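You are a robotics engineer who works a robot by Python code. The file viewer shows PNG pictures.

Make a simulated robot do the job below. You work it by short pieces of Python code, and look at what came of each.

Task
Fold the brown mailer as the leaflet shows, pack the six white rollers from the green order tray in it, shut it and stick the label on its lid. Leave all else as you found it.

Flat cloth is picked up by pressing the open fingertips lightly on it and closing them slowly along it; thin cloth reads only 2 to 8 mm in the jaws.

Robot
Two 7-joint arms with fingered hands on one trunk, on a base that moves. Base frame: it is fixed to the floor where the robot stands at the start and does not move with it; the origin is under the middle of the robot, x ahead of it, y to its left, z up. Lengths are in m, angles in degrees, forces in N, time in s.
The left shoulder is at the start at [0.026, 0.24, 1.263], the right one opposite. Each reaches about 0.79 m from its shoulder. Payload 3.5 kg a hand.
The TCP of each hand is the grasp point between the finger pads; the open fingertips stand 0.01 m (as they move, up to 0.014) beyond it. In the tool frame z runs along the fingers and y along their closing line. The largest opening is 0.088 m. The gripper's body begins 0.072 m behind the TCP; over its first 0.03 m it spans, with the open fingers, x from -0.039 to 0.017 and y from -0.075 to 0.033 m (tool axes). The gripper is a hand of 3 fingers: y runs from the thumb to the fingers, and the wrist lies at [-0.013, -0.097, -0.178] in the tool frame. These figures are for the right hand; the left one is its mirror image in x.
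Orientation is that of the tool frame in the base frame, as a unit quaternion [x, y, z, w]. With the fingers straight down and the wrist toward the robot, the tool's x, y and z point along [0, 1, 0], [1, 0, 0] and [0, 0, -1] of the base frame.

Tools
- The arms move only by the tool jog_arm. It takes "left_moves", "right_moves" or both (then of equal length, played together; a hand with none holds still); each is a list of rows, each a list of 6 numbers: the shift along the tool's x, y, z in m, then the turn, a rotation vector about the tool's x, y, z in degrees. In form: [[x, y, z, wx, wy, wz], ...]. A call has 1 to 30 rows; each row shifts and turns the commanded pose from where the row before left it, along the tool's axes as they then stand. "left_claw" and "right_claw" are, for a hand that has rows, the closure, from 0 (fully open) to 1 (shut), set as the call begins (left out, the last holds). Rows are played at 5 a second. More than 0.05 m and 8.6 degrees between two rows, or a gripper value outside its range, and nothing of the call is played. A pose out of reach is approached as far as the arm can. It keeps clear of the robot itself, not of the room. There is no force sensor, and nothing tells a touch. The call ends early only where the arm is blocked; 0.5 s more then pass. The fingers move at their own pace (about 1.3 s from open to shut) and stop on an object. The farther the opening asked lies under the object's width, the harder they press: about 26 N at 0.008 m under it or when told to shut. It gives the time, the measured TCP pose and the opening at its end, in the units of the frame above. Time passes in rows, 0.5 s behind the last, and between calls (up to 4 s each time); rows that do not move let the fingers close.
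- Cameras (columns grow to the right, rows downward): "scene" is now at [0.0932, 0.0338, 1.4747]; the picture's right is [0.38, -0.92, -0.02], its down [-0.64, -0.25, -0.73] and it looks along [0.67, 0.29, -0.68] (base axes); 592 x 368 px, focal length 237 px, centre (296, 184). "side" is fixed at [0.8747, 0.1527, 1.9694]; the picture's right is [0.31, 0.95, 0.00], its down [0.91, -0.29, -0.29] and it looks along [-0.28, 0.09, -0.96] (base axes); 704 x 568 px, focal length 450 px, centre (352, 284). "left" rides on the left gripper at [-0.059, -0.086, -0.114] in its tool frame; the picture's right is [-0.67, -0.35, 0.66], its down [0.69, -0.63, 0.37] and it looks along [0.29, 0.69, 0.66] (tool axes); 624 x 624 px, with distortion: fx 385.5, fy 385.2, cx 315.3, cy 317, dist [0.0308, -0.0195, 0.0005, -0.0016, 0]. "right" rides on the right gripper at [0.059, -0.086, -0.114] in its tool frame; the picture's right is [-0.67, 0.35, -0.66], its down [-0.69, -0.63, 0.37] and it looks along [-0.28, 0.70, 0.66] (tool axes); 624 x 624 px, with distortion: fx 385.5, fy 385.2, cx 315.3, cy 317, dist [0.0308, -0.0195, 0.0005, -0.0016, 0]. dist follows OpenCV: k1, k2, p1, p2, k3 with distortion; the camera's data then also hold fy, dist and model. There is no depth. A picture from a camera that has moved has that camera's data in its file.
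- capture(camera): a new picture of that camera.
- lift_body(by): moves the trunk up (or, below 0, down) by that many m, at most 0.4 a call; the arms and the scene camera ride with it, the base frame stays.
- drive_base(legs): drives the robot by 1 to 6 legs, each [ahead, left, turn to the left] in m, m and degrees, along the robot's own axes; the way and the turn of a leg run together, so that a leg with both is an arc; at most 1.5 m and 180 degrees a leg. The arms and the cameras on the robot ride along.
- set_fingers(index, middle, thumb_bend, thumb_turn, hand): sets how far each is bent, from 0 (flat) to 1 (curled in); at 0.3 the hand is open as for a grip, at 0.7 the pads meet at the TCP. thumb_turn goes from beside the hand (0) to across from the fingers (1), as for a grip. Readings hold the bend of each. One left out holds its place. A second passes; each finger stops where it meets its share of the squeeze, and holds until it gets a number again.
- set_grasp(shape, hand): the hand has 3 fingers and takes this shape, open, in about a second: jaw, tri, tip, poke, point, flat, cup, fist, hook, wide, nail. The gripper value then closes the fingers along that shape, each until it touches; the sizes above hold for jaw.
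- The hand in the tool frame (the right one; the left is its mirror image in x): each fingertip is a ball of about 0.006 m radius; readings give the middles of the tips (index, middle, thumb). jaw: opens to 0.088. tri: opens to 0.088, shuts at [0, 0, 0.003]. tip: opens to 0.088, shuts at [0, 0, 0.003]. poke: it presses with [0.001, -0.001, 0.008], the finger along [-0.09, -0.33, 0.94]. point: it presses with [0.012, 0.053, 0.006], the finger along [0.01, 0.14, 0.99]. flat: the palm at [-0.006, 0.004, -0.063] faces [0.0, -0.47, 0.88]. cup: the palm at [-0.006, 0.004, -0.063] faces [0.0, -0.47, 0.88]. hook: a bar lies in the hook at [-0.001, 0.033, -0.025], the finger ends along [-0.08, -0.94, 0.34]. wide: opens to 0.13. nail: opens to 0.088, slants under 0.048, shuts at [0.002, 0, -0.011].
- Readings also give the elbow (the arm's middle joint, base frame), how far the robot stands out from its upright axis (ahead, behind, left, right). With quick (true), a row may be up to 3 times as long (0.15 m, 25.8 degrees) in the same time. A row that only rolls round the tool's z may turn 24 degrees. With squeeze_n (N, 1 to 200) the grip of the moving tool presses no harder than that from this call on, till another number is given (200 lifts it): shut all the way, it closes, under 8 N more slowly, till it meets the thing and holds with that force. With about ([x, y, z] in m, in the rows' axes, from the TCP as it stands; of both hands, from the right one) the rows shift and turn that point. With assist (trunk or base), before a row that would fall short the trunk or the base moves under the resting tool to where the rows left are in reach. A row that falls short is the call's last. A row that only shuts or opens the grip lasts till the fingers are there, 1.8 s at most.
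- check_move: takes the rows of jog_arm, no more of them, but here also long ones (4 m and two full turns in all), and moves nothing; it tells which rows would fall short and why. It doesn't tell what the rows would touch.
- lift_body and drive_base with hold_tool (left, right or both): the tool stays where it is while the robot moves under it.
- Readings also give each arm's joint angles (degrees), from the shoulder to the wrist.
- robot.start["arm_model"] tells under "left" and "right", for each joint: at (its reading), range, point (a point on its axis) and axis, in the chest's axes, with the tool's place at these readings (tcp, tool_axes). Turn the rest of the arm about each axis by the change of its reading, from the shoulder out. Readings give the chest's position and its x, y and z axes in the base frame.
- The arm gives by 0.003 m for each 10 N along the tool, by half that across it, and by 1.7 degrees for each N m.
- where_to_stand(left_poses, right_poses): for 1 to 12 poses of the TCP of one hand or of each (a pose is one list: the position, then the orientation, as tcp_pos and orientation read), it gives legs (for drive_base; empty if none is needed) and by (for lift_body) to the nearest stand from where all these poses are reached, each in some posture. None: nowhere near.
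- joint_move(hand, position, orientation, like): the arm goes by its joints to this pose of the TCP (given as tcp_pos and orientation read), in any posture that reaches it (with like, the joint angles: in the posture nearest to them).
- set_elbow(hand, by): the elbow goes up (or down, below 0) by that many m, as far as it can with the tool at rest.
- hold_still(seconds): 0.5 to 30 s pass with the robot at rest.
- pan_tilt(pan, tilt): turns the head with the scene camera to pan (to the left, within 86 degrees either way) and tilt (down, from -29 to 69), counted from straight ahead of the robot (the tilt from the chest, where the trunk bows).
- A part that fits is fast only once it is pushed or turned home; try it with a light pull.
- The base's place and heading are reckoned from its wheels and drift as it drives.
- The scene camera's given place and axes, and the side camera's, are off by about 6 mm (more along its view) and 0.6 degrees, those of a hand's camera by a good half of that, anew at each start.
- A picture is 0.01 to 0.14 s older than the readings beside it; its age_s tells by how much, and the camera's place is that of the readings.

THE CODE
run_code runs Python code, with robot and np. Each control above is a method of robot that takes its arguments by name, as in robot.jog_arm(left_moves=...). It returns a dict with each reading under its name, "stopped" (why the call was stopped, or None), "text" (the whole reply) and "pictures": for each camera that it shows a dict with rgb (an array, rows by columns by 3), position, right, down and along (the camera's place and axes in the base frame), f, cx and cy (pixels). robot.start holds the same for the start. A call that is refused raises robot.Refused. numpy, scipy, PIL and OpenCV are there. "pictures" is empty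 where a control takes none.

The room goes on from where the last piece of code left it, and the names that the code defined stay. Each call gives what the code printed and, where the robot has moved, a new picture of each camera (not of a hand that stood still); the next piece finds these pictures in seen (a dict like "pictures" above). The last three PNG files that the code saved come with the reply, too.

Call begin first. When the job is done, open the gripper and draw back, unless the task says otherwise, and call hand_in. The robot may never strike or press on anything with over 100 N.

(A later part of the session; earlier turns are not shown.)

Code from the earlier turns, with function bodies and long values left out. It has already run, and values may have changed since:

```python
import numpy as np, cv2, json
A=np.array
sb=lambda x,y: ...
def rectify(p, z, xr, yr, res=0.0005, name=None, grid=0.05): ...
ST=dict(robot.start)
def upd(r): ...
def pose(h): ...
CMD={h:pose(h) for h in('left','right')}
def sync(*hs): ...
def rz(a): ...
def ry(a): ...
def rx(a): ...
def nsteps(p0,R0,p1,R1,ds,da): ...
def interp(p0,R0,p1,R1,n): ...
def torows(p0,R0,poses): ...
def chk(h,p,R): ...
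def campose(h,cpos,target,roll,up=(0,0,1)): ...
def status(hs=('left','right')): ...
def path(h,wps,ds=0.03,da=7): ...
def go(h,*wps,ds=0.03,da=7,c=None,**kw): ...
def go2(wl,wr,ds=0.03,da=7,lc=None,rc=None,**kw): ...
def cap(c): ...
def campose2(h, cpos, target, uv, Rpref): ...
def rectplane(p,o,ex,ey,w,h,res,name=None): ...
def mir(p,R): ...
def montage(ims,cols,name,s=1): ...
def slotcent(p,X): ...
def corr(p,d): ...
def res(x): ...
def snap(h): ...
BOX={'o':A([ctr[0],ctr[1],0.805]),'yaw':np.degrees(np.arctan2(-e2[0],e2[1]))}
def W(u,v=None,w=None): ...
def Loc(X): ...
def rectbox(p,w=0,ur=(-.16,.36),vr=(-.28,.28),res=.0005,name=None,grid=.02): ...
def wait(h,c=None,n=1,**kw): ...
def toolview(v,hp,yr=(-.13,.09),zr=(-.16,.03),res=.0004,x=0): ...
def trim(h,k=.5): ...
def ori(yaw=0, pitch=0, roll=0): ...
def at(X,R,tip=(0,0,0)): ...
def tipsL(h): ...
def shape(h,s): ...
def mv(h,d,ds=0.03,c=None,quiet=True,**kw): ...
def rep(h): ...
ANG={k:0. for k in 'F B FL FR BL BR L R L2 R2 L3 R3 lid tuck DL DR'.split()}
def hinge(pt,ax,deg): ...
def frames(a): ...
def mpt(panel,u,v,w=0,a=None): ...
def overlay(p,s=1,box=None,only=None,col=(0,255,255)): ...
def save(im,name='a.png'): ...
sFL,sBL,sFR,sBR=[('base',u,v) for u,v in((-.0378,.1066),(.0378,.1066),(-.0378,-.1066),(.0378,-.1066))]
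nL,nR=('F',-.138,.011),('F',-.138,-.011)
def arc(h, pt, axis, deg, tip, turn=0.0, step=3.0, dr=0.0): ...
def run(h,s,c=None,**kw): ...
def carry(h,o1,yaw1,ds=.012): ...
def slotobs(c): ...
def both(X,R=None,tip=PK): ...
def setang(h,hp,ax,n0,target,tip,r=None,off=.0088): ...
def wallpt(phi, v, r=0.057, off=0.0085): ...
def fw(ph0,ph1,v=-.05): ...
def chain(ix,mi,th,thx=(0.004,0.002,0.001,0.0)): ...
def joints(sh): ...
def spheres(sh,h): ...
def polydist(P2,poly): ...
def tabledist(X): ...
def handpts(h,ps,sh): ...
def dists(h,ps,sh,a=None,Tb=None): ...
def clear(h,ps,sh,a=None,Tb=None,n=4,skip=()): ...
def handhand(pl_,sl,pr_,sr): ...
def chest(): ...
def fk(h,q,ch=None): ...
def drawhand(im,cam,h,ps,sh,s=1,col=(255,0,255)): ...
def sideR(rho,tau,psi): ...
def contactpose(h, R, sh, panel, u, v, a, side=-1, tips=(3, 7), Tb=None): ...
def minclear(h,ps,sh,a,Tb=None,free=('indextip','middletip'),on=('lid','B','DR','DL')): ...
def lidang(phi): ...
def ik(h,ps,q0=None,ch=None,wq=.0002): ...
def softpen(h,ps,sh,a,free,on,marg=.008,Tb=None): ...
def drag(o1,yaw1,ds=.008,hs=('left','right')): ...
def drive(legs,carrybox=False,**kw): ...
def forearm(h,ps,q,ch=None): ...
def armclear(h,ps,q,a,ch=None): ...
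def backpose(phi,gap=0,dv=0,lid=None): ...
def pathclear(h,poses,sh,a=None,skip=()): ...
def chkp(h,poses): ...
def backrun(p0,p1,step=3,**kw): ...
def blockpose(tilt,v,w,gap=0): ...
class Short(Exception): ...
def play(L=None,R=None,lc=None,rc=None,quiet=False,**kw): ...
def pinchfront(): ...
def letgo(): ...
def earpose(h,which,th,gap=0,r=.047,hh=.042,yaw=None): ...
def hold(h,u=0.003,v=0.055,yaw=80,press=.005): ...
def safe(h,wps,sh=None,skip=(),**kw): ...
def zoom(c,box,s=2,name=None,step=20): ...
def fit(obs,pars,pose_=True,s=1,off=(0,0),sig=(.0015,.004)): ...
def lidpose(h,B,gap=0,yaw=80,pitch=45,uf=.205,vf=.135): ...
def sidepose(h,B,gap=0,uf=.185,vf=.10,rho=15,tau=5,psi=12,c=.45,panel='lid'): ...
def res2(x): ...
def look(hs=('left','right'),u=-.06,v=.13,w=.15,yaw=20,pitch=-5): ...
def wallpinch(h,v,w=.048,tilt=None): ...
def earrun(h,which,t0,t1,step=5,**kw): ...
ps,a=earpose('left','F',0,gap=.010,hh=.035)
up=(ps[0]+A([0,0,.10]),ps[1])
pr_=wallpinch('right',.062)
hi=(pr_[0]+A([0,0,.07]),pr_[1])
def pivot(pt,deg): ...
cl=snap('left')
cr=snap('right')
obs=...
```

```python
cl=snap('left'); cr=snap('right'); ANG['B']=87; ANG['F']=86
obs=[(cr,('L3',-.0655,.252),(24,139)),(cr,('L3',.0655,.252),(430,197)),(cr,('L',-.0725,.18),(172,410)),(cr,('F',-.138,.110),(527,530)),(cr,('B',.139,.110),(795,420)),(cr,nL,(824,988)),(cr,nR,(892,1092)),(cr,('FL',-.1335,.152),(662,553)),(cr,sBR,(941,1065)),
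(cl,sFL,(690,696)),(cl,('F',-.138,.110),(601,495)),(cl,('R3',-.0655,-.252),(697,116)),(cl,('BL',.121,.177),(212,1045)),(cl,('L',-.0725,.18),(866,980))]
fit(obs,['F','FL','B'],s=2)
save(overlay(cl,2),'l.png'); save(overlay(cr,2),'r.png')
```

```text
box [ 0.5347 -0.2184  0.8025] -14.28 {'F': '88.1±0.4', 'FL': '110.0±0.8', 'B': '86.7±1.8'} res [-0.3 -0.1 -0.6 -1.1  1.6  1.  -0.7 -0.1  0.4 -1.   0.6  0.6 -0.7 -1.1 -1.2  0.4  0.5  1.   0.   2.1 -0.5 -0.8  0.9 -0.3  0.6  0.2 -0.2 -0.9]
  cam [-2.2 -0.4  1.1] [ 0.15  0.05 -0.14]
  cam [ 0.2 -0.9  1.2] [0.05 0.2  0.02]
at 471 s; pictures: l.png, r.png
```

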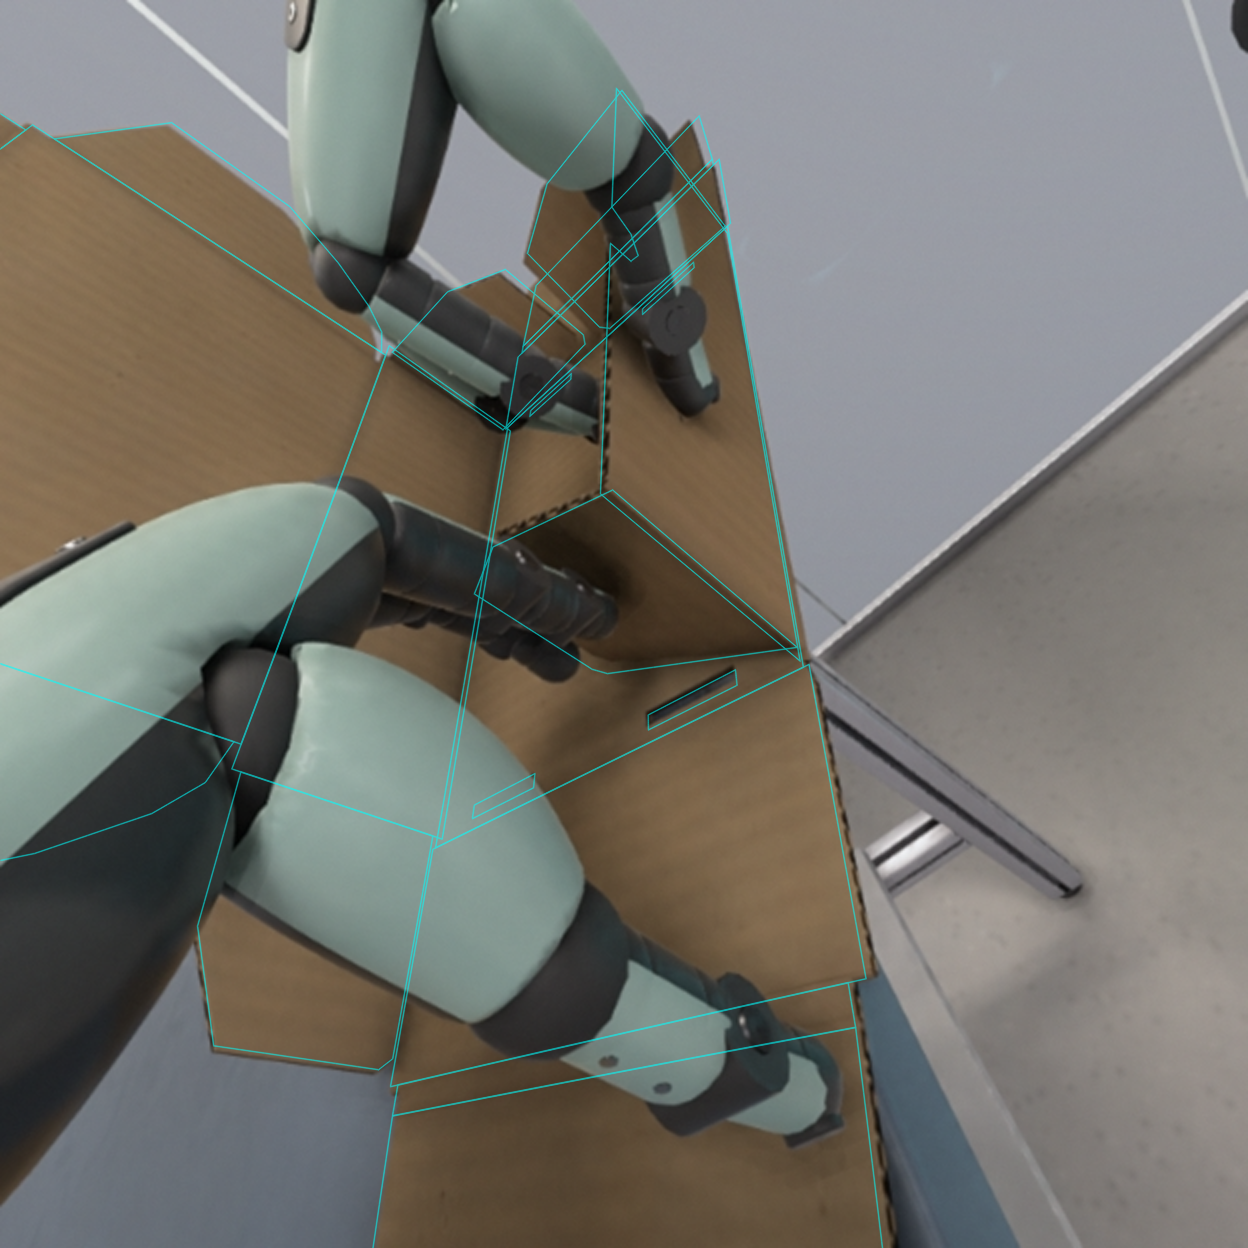

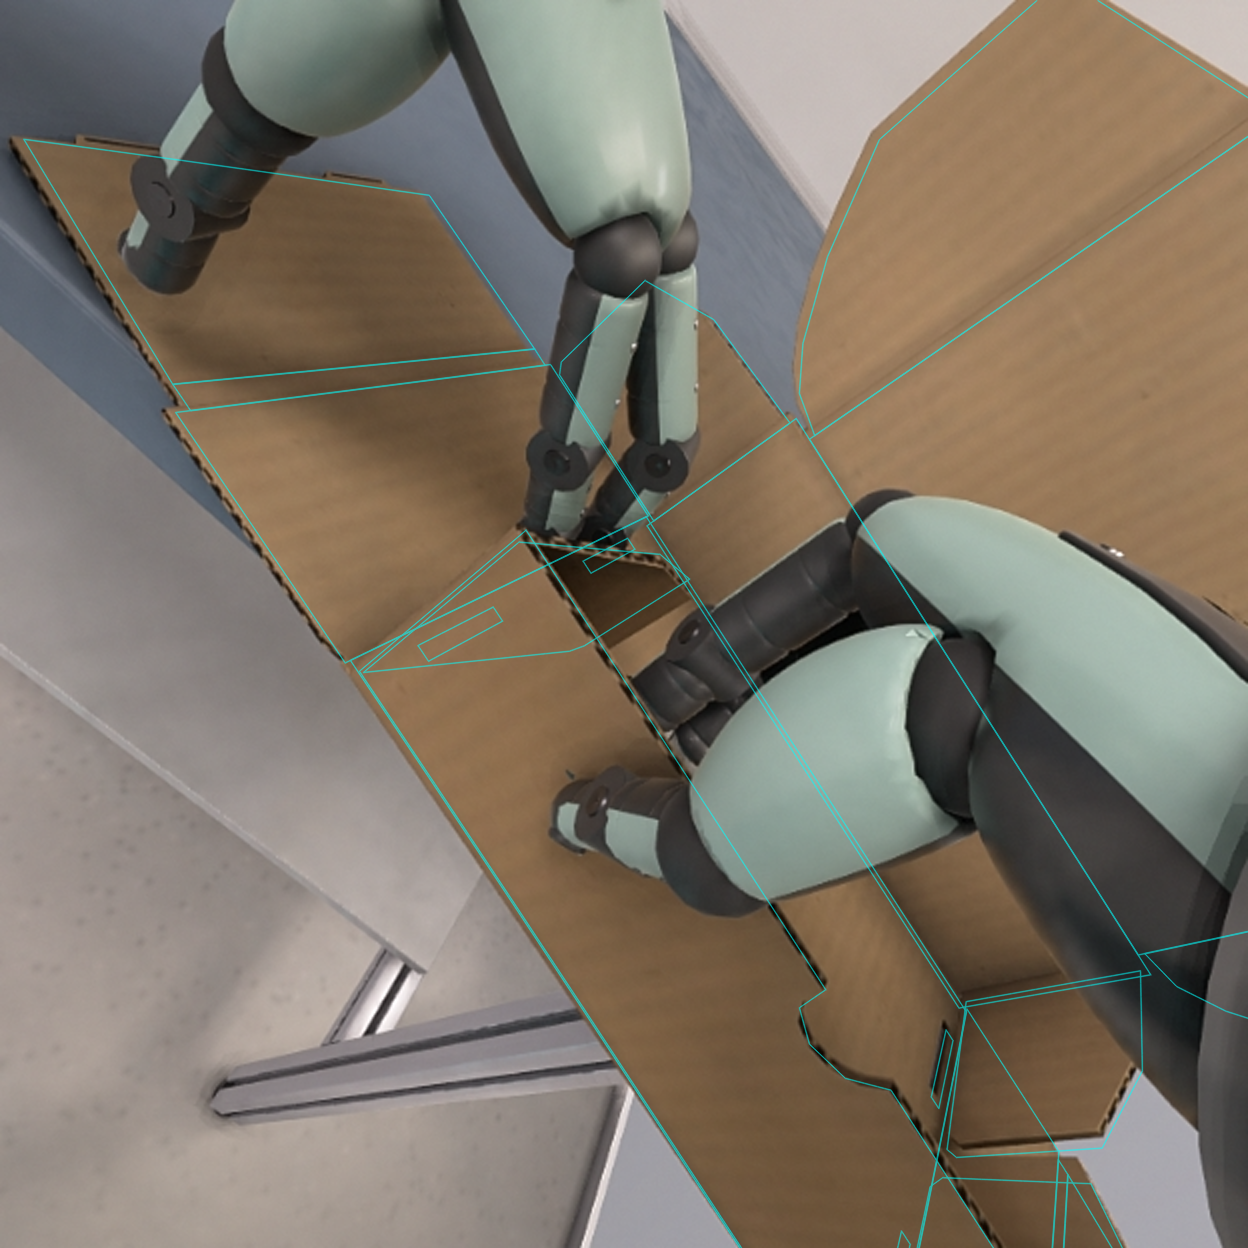

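```python
pivot([-.074,.062,0],.6); ANG['FL']=112
print(BOX)
o0=BOX['o'].copy(); y0=BOX['yaw']
for h in('left','right'): print(h,chkp(h,[carry(h,o0+(A([.580,-.2,o0[2]])-o0)*t,y0+(0-y0)*t)[0] for t in np.linspace(.1,1,10)]))
drag([.580,-.2],0.)
rep('left');rep('right')
cl=snap('left'); cr=snap('right')
save(overlay(cl,2),'l.png'); save(overlay(cr,2),'r.png')
```

```text
{'o': array([ 0.5355, -0.2178,  0.8025]), 'yaw': np.float64(-13.683390154942849)}
left every row is in reach
right every row is in reach
left p [ 0.5288 -0.0485  0.8363] err mm [ 0.3 -2.   1. ] rot [-0.1  0.1 -0.3] w 0.0818 J [28.8, 48.7, -33.5, 105.6, 94.3, -64.7, -16.8]
right p [ 0.5147 -0.1406  0.8492] err mm [ 2.3 -1.   0. ] rot [-0.2  0.2 -0.2] w 0.0 J [56.0, 19.9, -69.1, 106.4, 45.9, -101.5, 102.7]
l cmd [-51.5 153.5  32.8] err [ 0.3 -2.   1. ] tips [[-38.8, 101.9, 39.4], [-25.7, 108.3, 37.6], [-68.6, 198.2, 25.3]] bend [0.28, 0.3, 0.36, 0.97]
r cmd [-67.6  60.4  46.7] err [ 2.3 -1.   0. ] tips [[-64.9, 65.3, 43.5], [-61.9, 52.6, 43.6], [-73.1, 56.3, 44.4]] bend [0.71, 0.71, 0.68, 1.0]
at 475 s; pictures: scene, right, left, side, l.png, r.png
```

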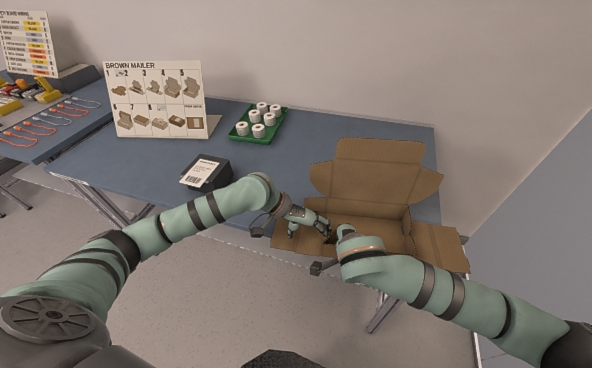

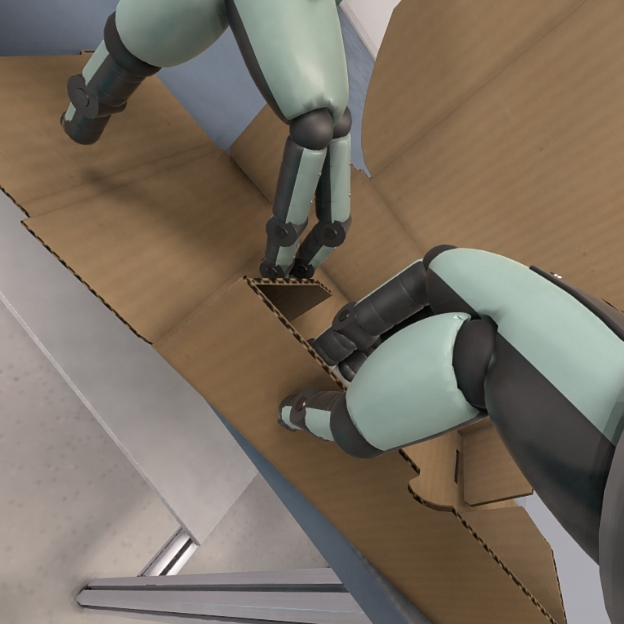

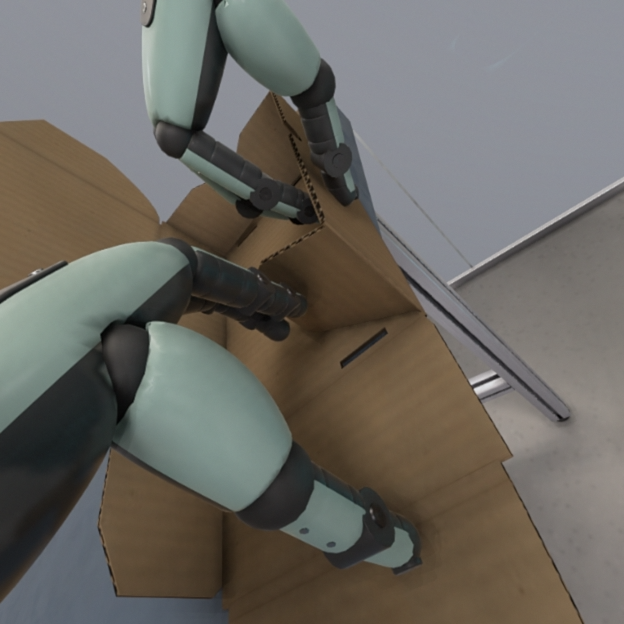

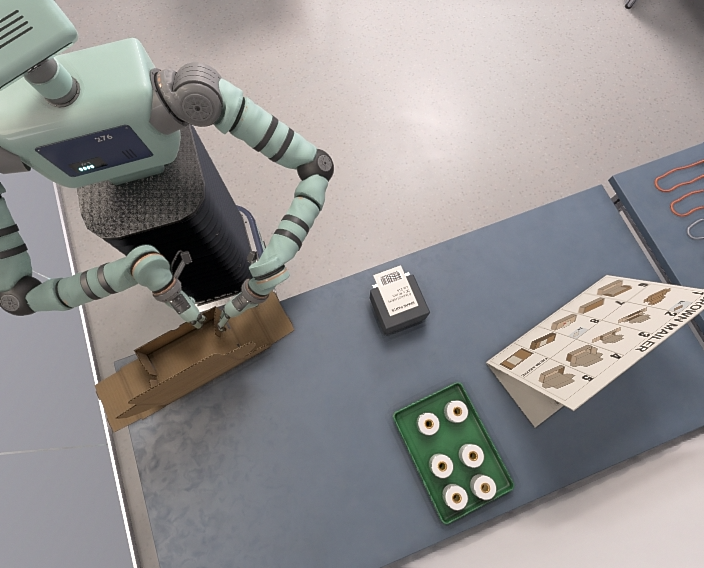

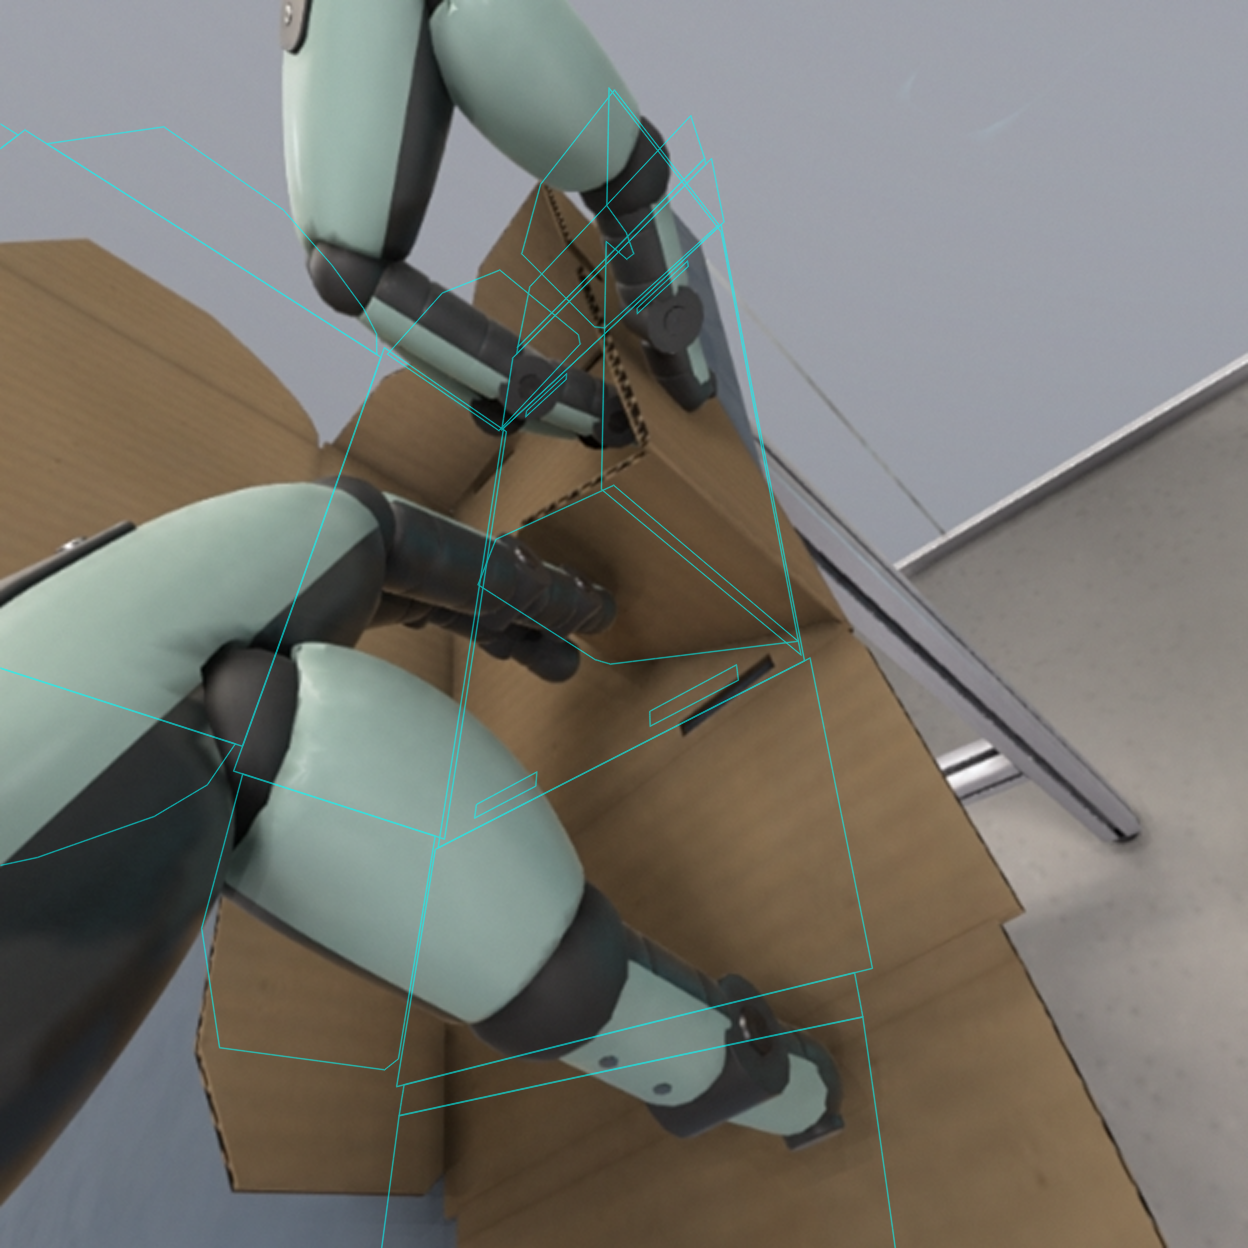

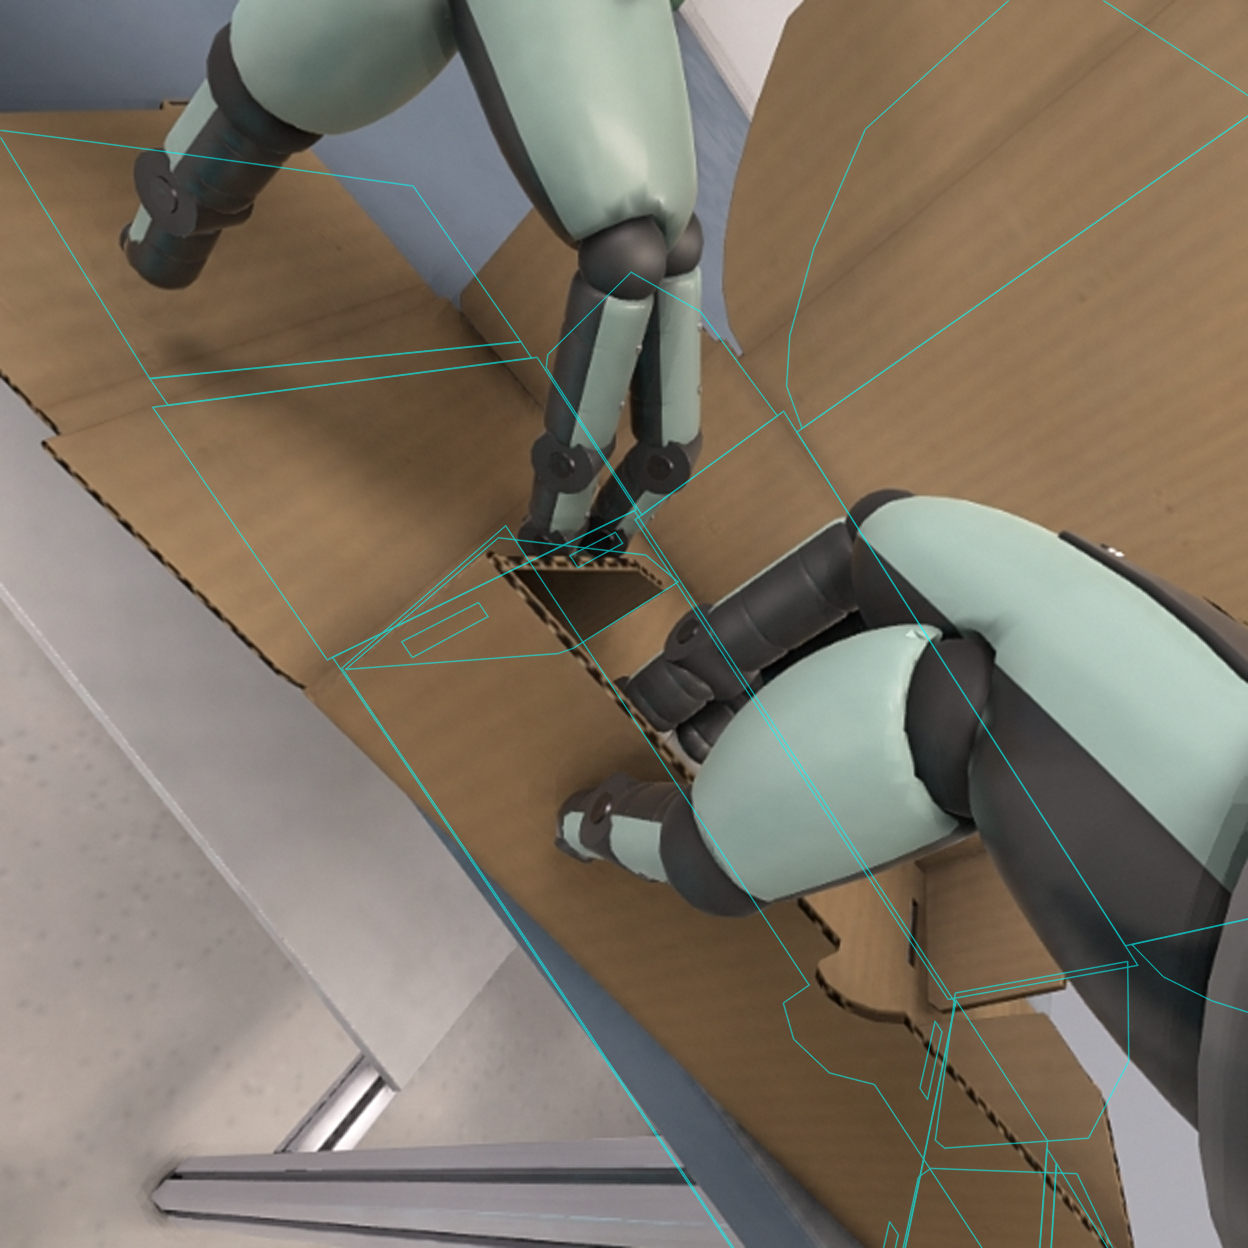

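```python
pivot([-.07,.062,0],12); ANG['FL']=122
obs=[(cr,('L',-.0725,.18),(46,443)),(cr,('F',-.138,.110),(496,555)),(cr,('B',.139,.110),(724,340)),(cr,nL,(840,943)),(cr,nR,(906,1018)),(cr,('FL',-.1335,.152),(640,568)),(cr,sBR,(913,932)),
(cl,sFL,(727,696)),(cl,('F',-.138,.110),(641,450)),(cl,('F',-.138,-.110),(545,186)),(cl,('BL',.121,.177),(233,1190)),(cl,('L',-.0725,.18),(1020,911))]
fit(obs,['F','FL','B'],s=2)
rep('left')
for th in (120,125,131):
    ps,a=earpose('left','F',th,hh=.035)
    print(th,(Loc(ps[0])*1000).round(1),handhand(ps,0.,pose('right'),1.0),'|',clear('left',ps,0.,a,n=4))
print(clear('left',pose('left'),0.))
```

```text
box [ 0.5923 -0.1849  0.8025] 12.86 {'F': '88.8±0.4', 'FL': '120.4±0.8', 'B': '86.9±1.5'} res [ 0.3  0.6 -0.8  0.2  0.8 -1.   0.7  0.3 -0.2 -1.  -1.5  0.6  0.8  0.   0.7  2.1  0.5  1.  -1.8 -2.5  0.5 -0.2 -0.5 -0.9]
  cam [-2.4  0.4  0.6] [ 0.11  0.11 -0.27]
  cam [0.1 0.1 1.6] [ 0.54 -0.23 -0.24]
l cmd [-31.4 149.1  32.8] err [-0.2 -2.   1. ] tips [[-30.5, 96.0, 39.4], [-16.3, 99.3, 37.6], [-38.2, 196.5, 25.3]] bend [0.28, 0.3, 0.36, 0.97]
120 [-32.9 144.5  30.4] index/index:26 | indextip-FL:-0 index-FL:1 middle-FL:6 middletip-FL:7
125 [-33.9 140.9  30.3] index/index:23 | indextip-FL:-0 index-FL:1 middle-FL:7 middletip-FL:8
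131 [-35.4 136.7  30.3] index/index:19 | indextip-FL:0 index-FL:1 middle-FL:9 middletip-FL:9
indextip-FL:4 index-FL:5 middle-FL:11 middletip-FL:11
at 475 s; pictures: none, as the robot has not moved
```

```python
p0=earpose('left','F',120.4,hh=.035)[0][0]; pc,Rc=CMD['left']
s=[(pc+earpose('left','F',t,hh=.035)[0][0]-p0,Rc) for t in (124,127,130.5,130.5,130.5)]
run('left',s,quiet=True); ANG['FL']=130
c1=snap('right')
s=[(pc+earpose('left','F',t,hh=.035)[0][0]-p0,Rc) for t in np.linspace(124,72,8)]
run('left',s,quiet=True); ANG['FL']=90
cl=snap('left'); cr=snap('right')
save(overlay(cl,2),'l.png'); save(overlay(cr,2),'r.png'); ANG['FL']=130; save(overlay(c1,2,box=(100,150,450,450)),'c1.png'); ANG['FL']=90
```

```text
at 481 s; pictures: scene, left, side, l.png, r.png, c1.png
```

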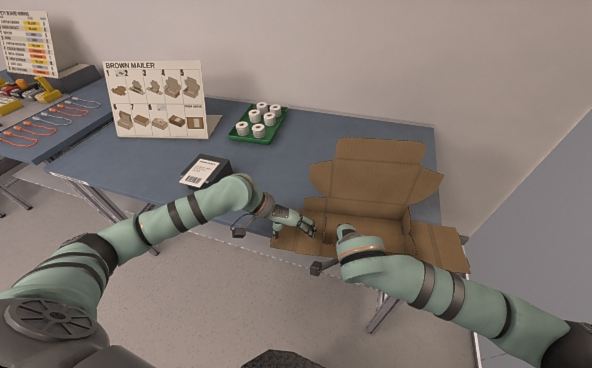

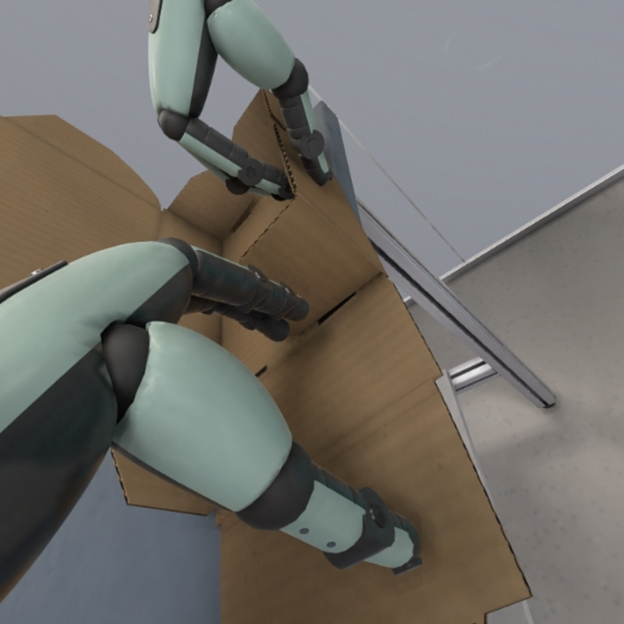

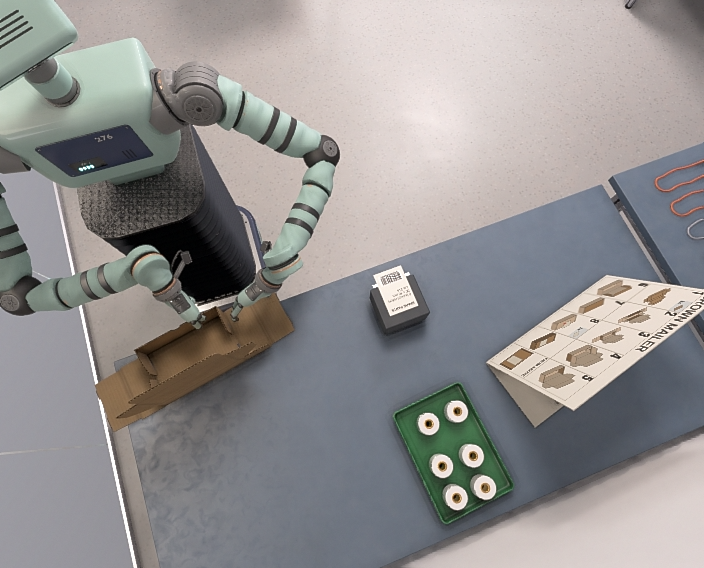

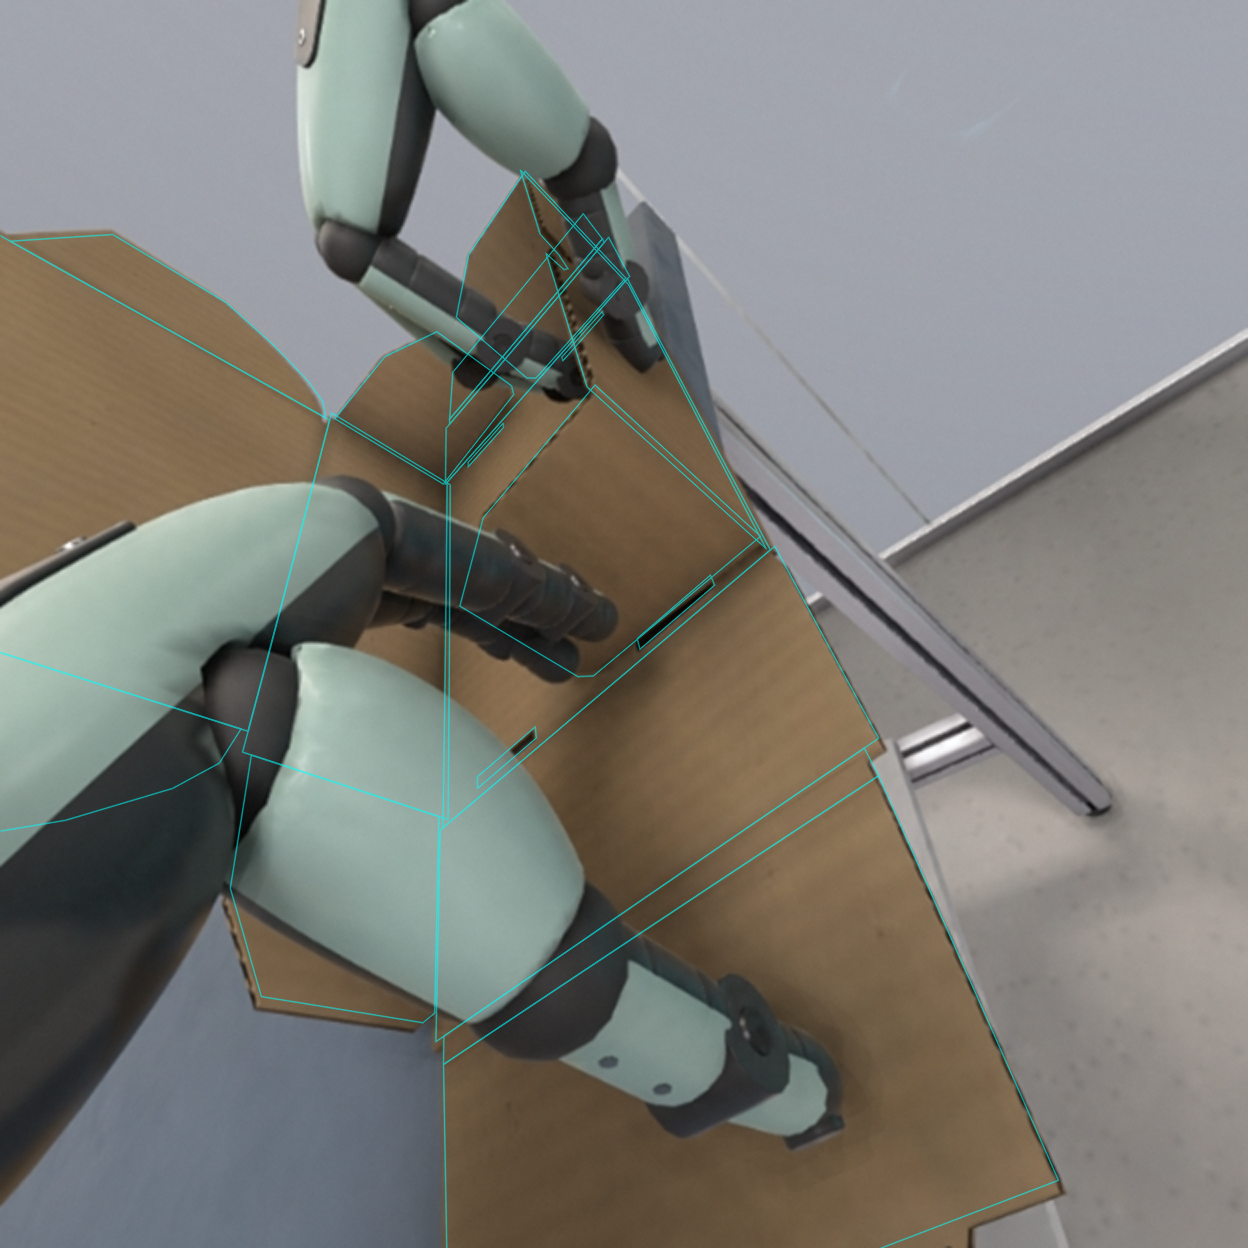

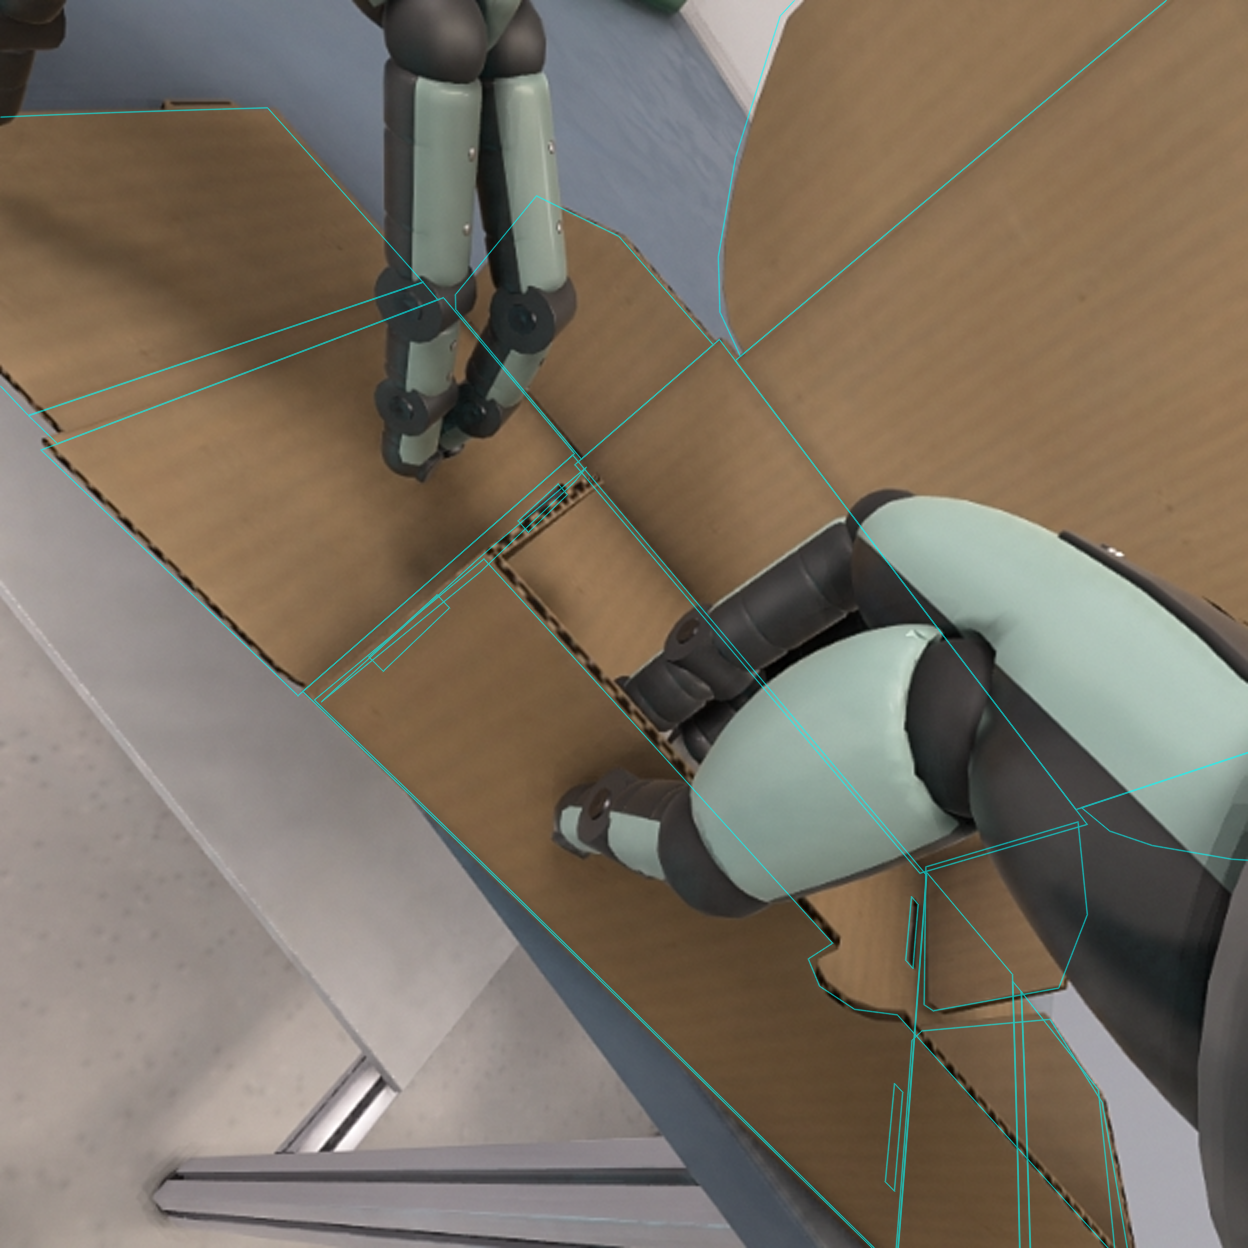

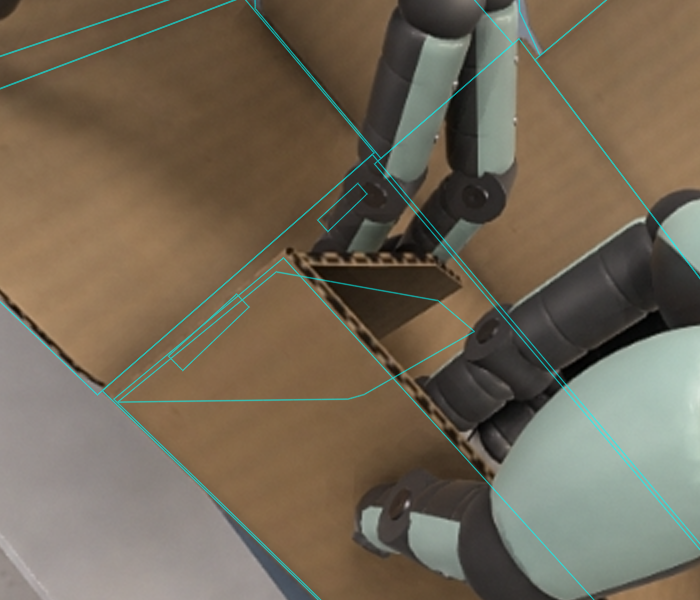

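```python
ANG['FL']=90.5
mv('left',[0,.012,0]); mv('left',[0,.02,.12]); trim('left')
wait('right',c=.5,n=3); mv('right',[0,0,.08]); trim('right')
hr=at([.011,.052,.005],ori(0,-2))
print(clear('right',hr,0.,n=8))
for th in (0,20,45,90,110,131):
    ps,a=earpose('left','B',th,hh=.035)
    print(th,(Loc(ps[0])*1000).round(0),handhand(ps,0.,hr,0.),'|',clear('left',ps,0.,a,n=5),'|',clear('right',hr,0.,a,n=2,skip=[(n,k) for k in('B','base','table') for n in('index','middle','thumb','indextip','middletip','thumbtip')]))
ps,a=earpose('left','B',0,gap=.010,hh=.035)
side=(ps[0]+rz(BOX['yaw']).apply([0,.035,0]),ps[1]); top=(side[0]+A([0,0,.10]),ps[1]); top0=(top[0]+rz(BOX['yaw']).apply([-.09,.0,0]),ps[1])
s=path('left',[top0,top,side,ps]); print(pathclear('left',s,0.),chkp('left',s))
```

```text
middletip-base:-6 indextip-base:-5 middletip-table:-3 indextip-table:-2 thumbtip-base:-0 middle-B:0 thumbtip-table:2 middletip-B:3
0 [ 84. 206.  28.] indextip/index:91 | index-BL:0 indextip-BL:4 thumbtip-table:17 middle-BL:17 middletip-BL:17 | middle-lid:18 thumb-F:23
20 [ 62. 208.  29.] indextip/index:89 | index-BL:0 indextip-BL:1 middle-BL:14 middletip-BL:14 thumbtip-L3:16 | middle-lid:18 thumb-F:23
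45 [ 37. 200.  31.] middle/index:80 | indextip-BL:0 index-BL:0 middle-BL:10 middletip-BL:10 thumbtip-L3:17 | middle-lid:18 thumb-F:23
90 [ 11. 166.  32.] middle/index:48 | indextip-BL:0 middle-BL:1 index-BL:2 middletip-BL:3 thumbtip-L3:18 | middle-lid:18 thumb-F:23
110 [ 10. 149.  32.] middle/index:33 | middle-BL:-0 middletip-BL:2 indextip-BL:3 index-BL:6 index-FL:15 | middle-lid:18 thumb-F:23
131 [ 13. 134.  32.] middle/index:18 | middle-BL:-0 middletip-BL:1 indextip-BL:7 index-BL:10 thumbtip-L2:18 | index-BL:10 palm-BL:16
index-BL:10 at 10/11 every row is in reach
at 489 s; pictures: scene, right, left, side
```

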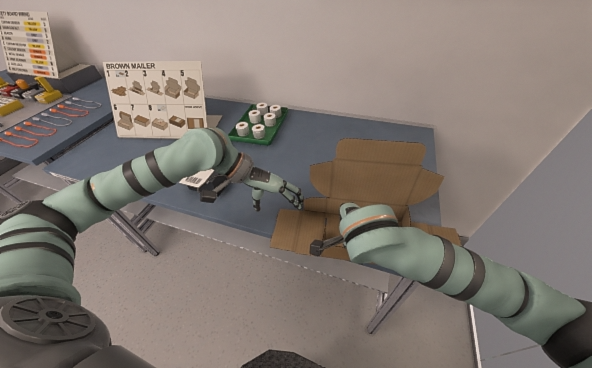

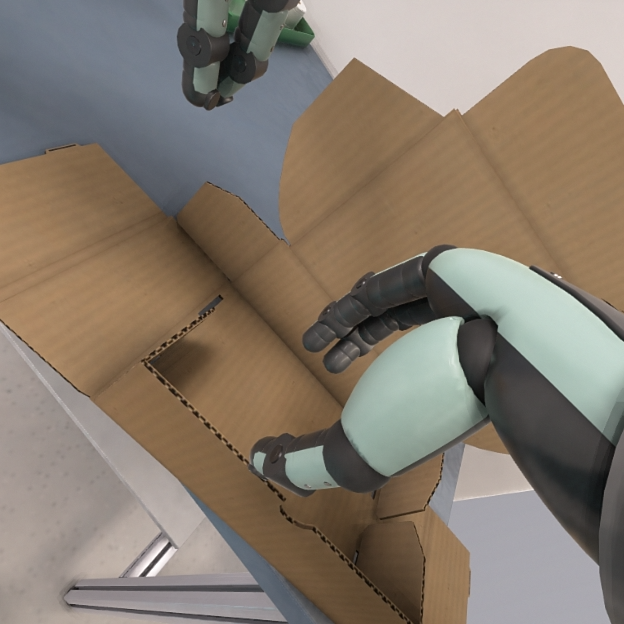

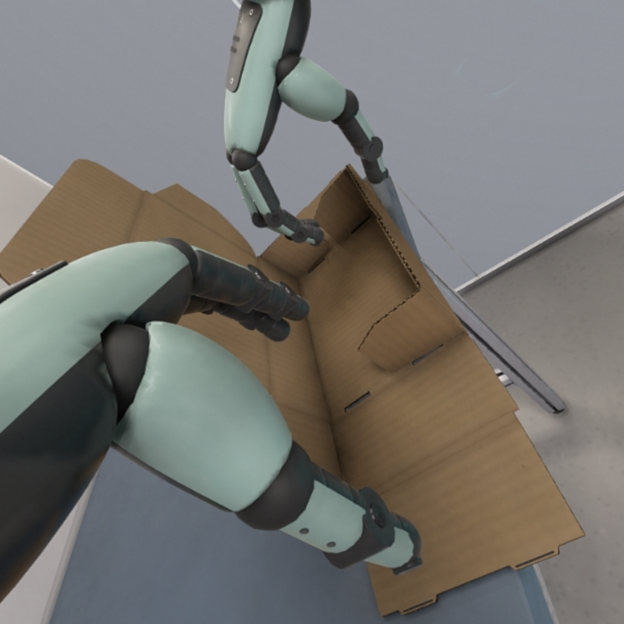

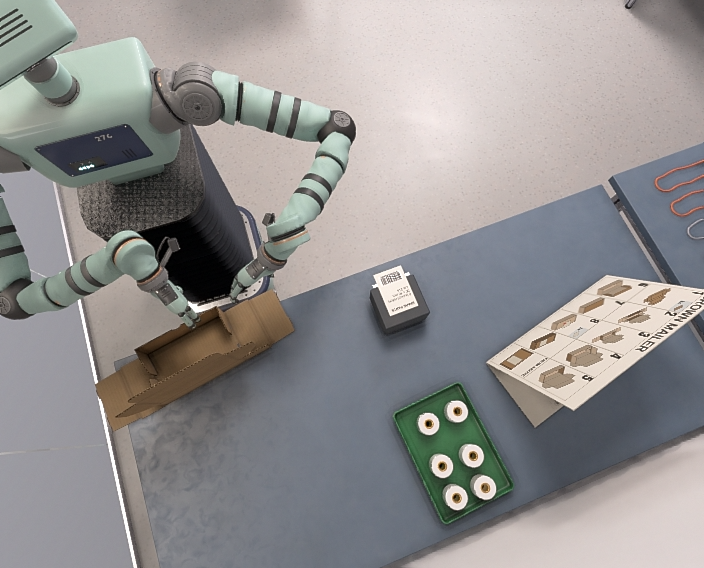

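```python
R=ori(0,-1)
safe('right',[at([-.005,.052,.12],R)],0.,c=0,quiet=True)
safe('right',[at([-.002,.052,.05],R),at([.009,.052,.018],R)],0.,quiet=True); trim('right')
go('right',at([.009,.052,.0045],R),ds=.005,quiet=True); rep('right')
safe('left',[top0,top,side],0.,quiet=True); trim('left')
go('left',ps,ds=.015,quiet=True); rep('left')
cl=snap('left'); cr=snap('right')
save(overlay(cl,2),'l.png'); save(overlay(cr,2),'r.png')
```

```text
clear middle-lid:25 at 2/3
clear middle-B:3 at 4/5
r cmd [ 9.  52.   4.5] err [-0.5  1.5  4.6] tips [[58.5, 58.6, 6.7], [58.8, 43.7, 5.7], [-41.4, 54.0, 8.2]] bend [0.3, 0.3, 0.35, 0.97]
clear thumbtip-table:16 at 8/9
l cmd [ 94.2 205.7  27.8] err [-1.7  0.2  0.9] tips [[91.7, 156.9, 33.0], [106.0, 157.5, 32.4], [87.8, 255.5, 20.3]] bend [0.31, 0.3, 0.36, 0.97]
at 499 s; pictures: scene, right, left, side, l.png, r.png
```

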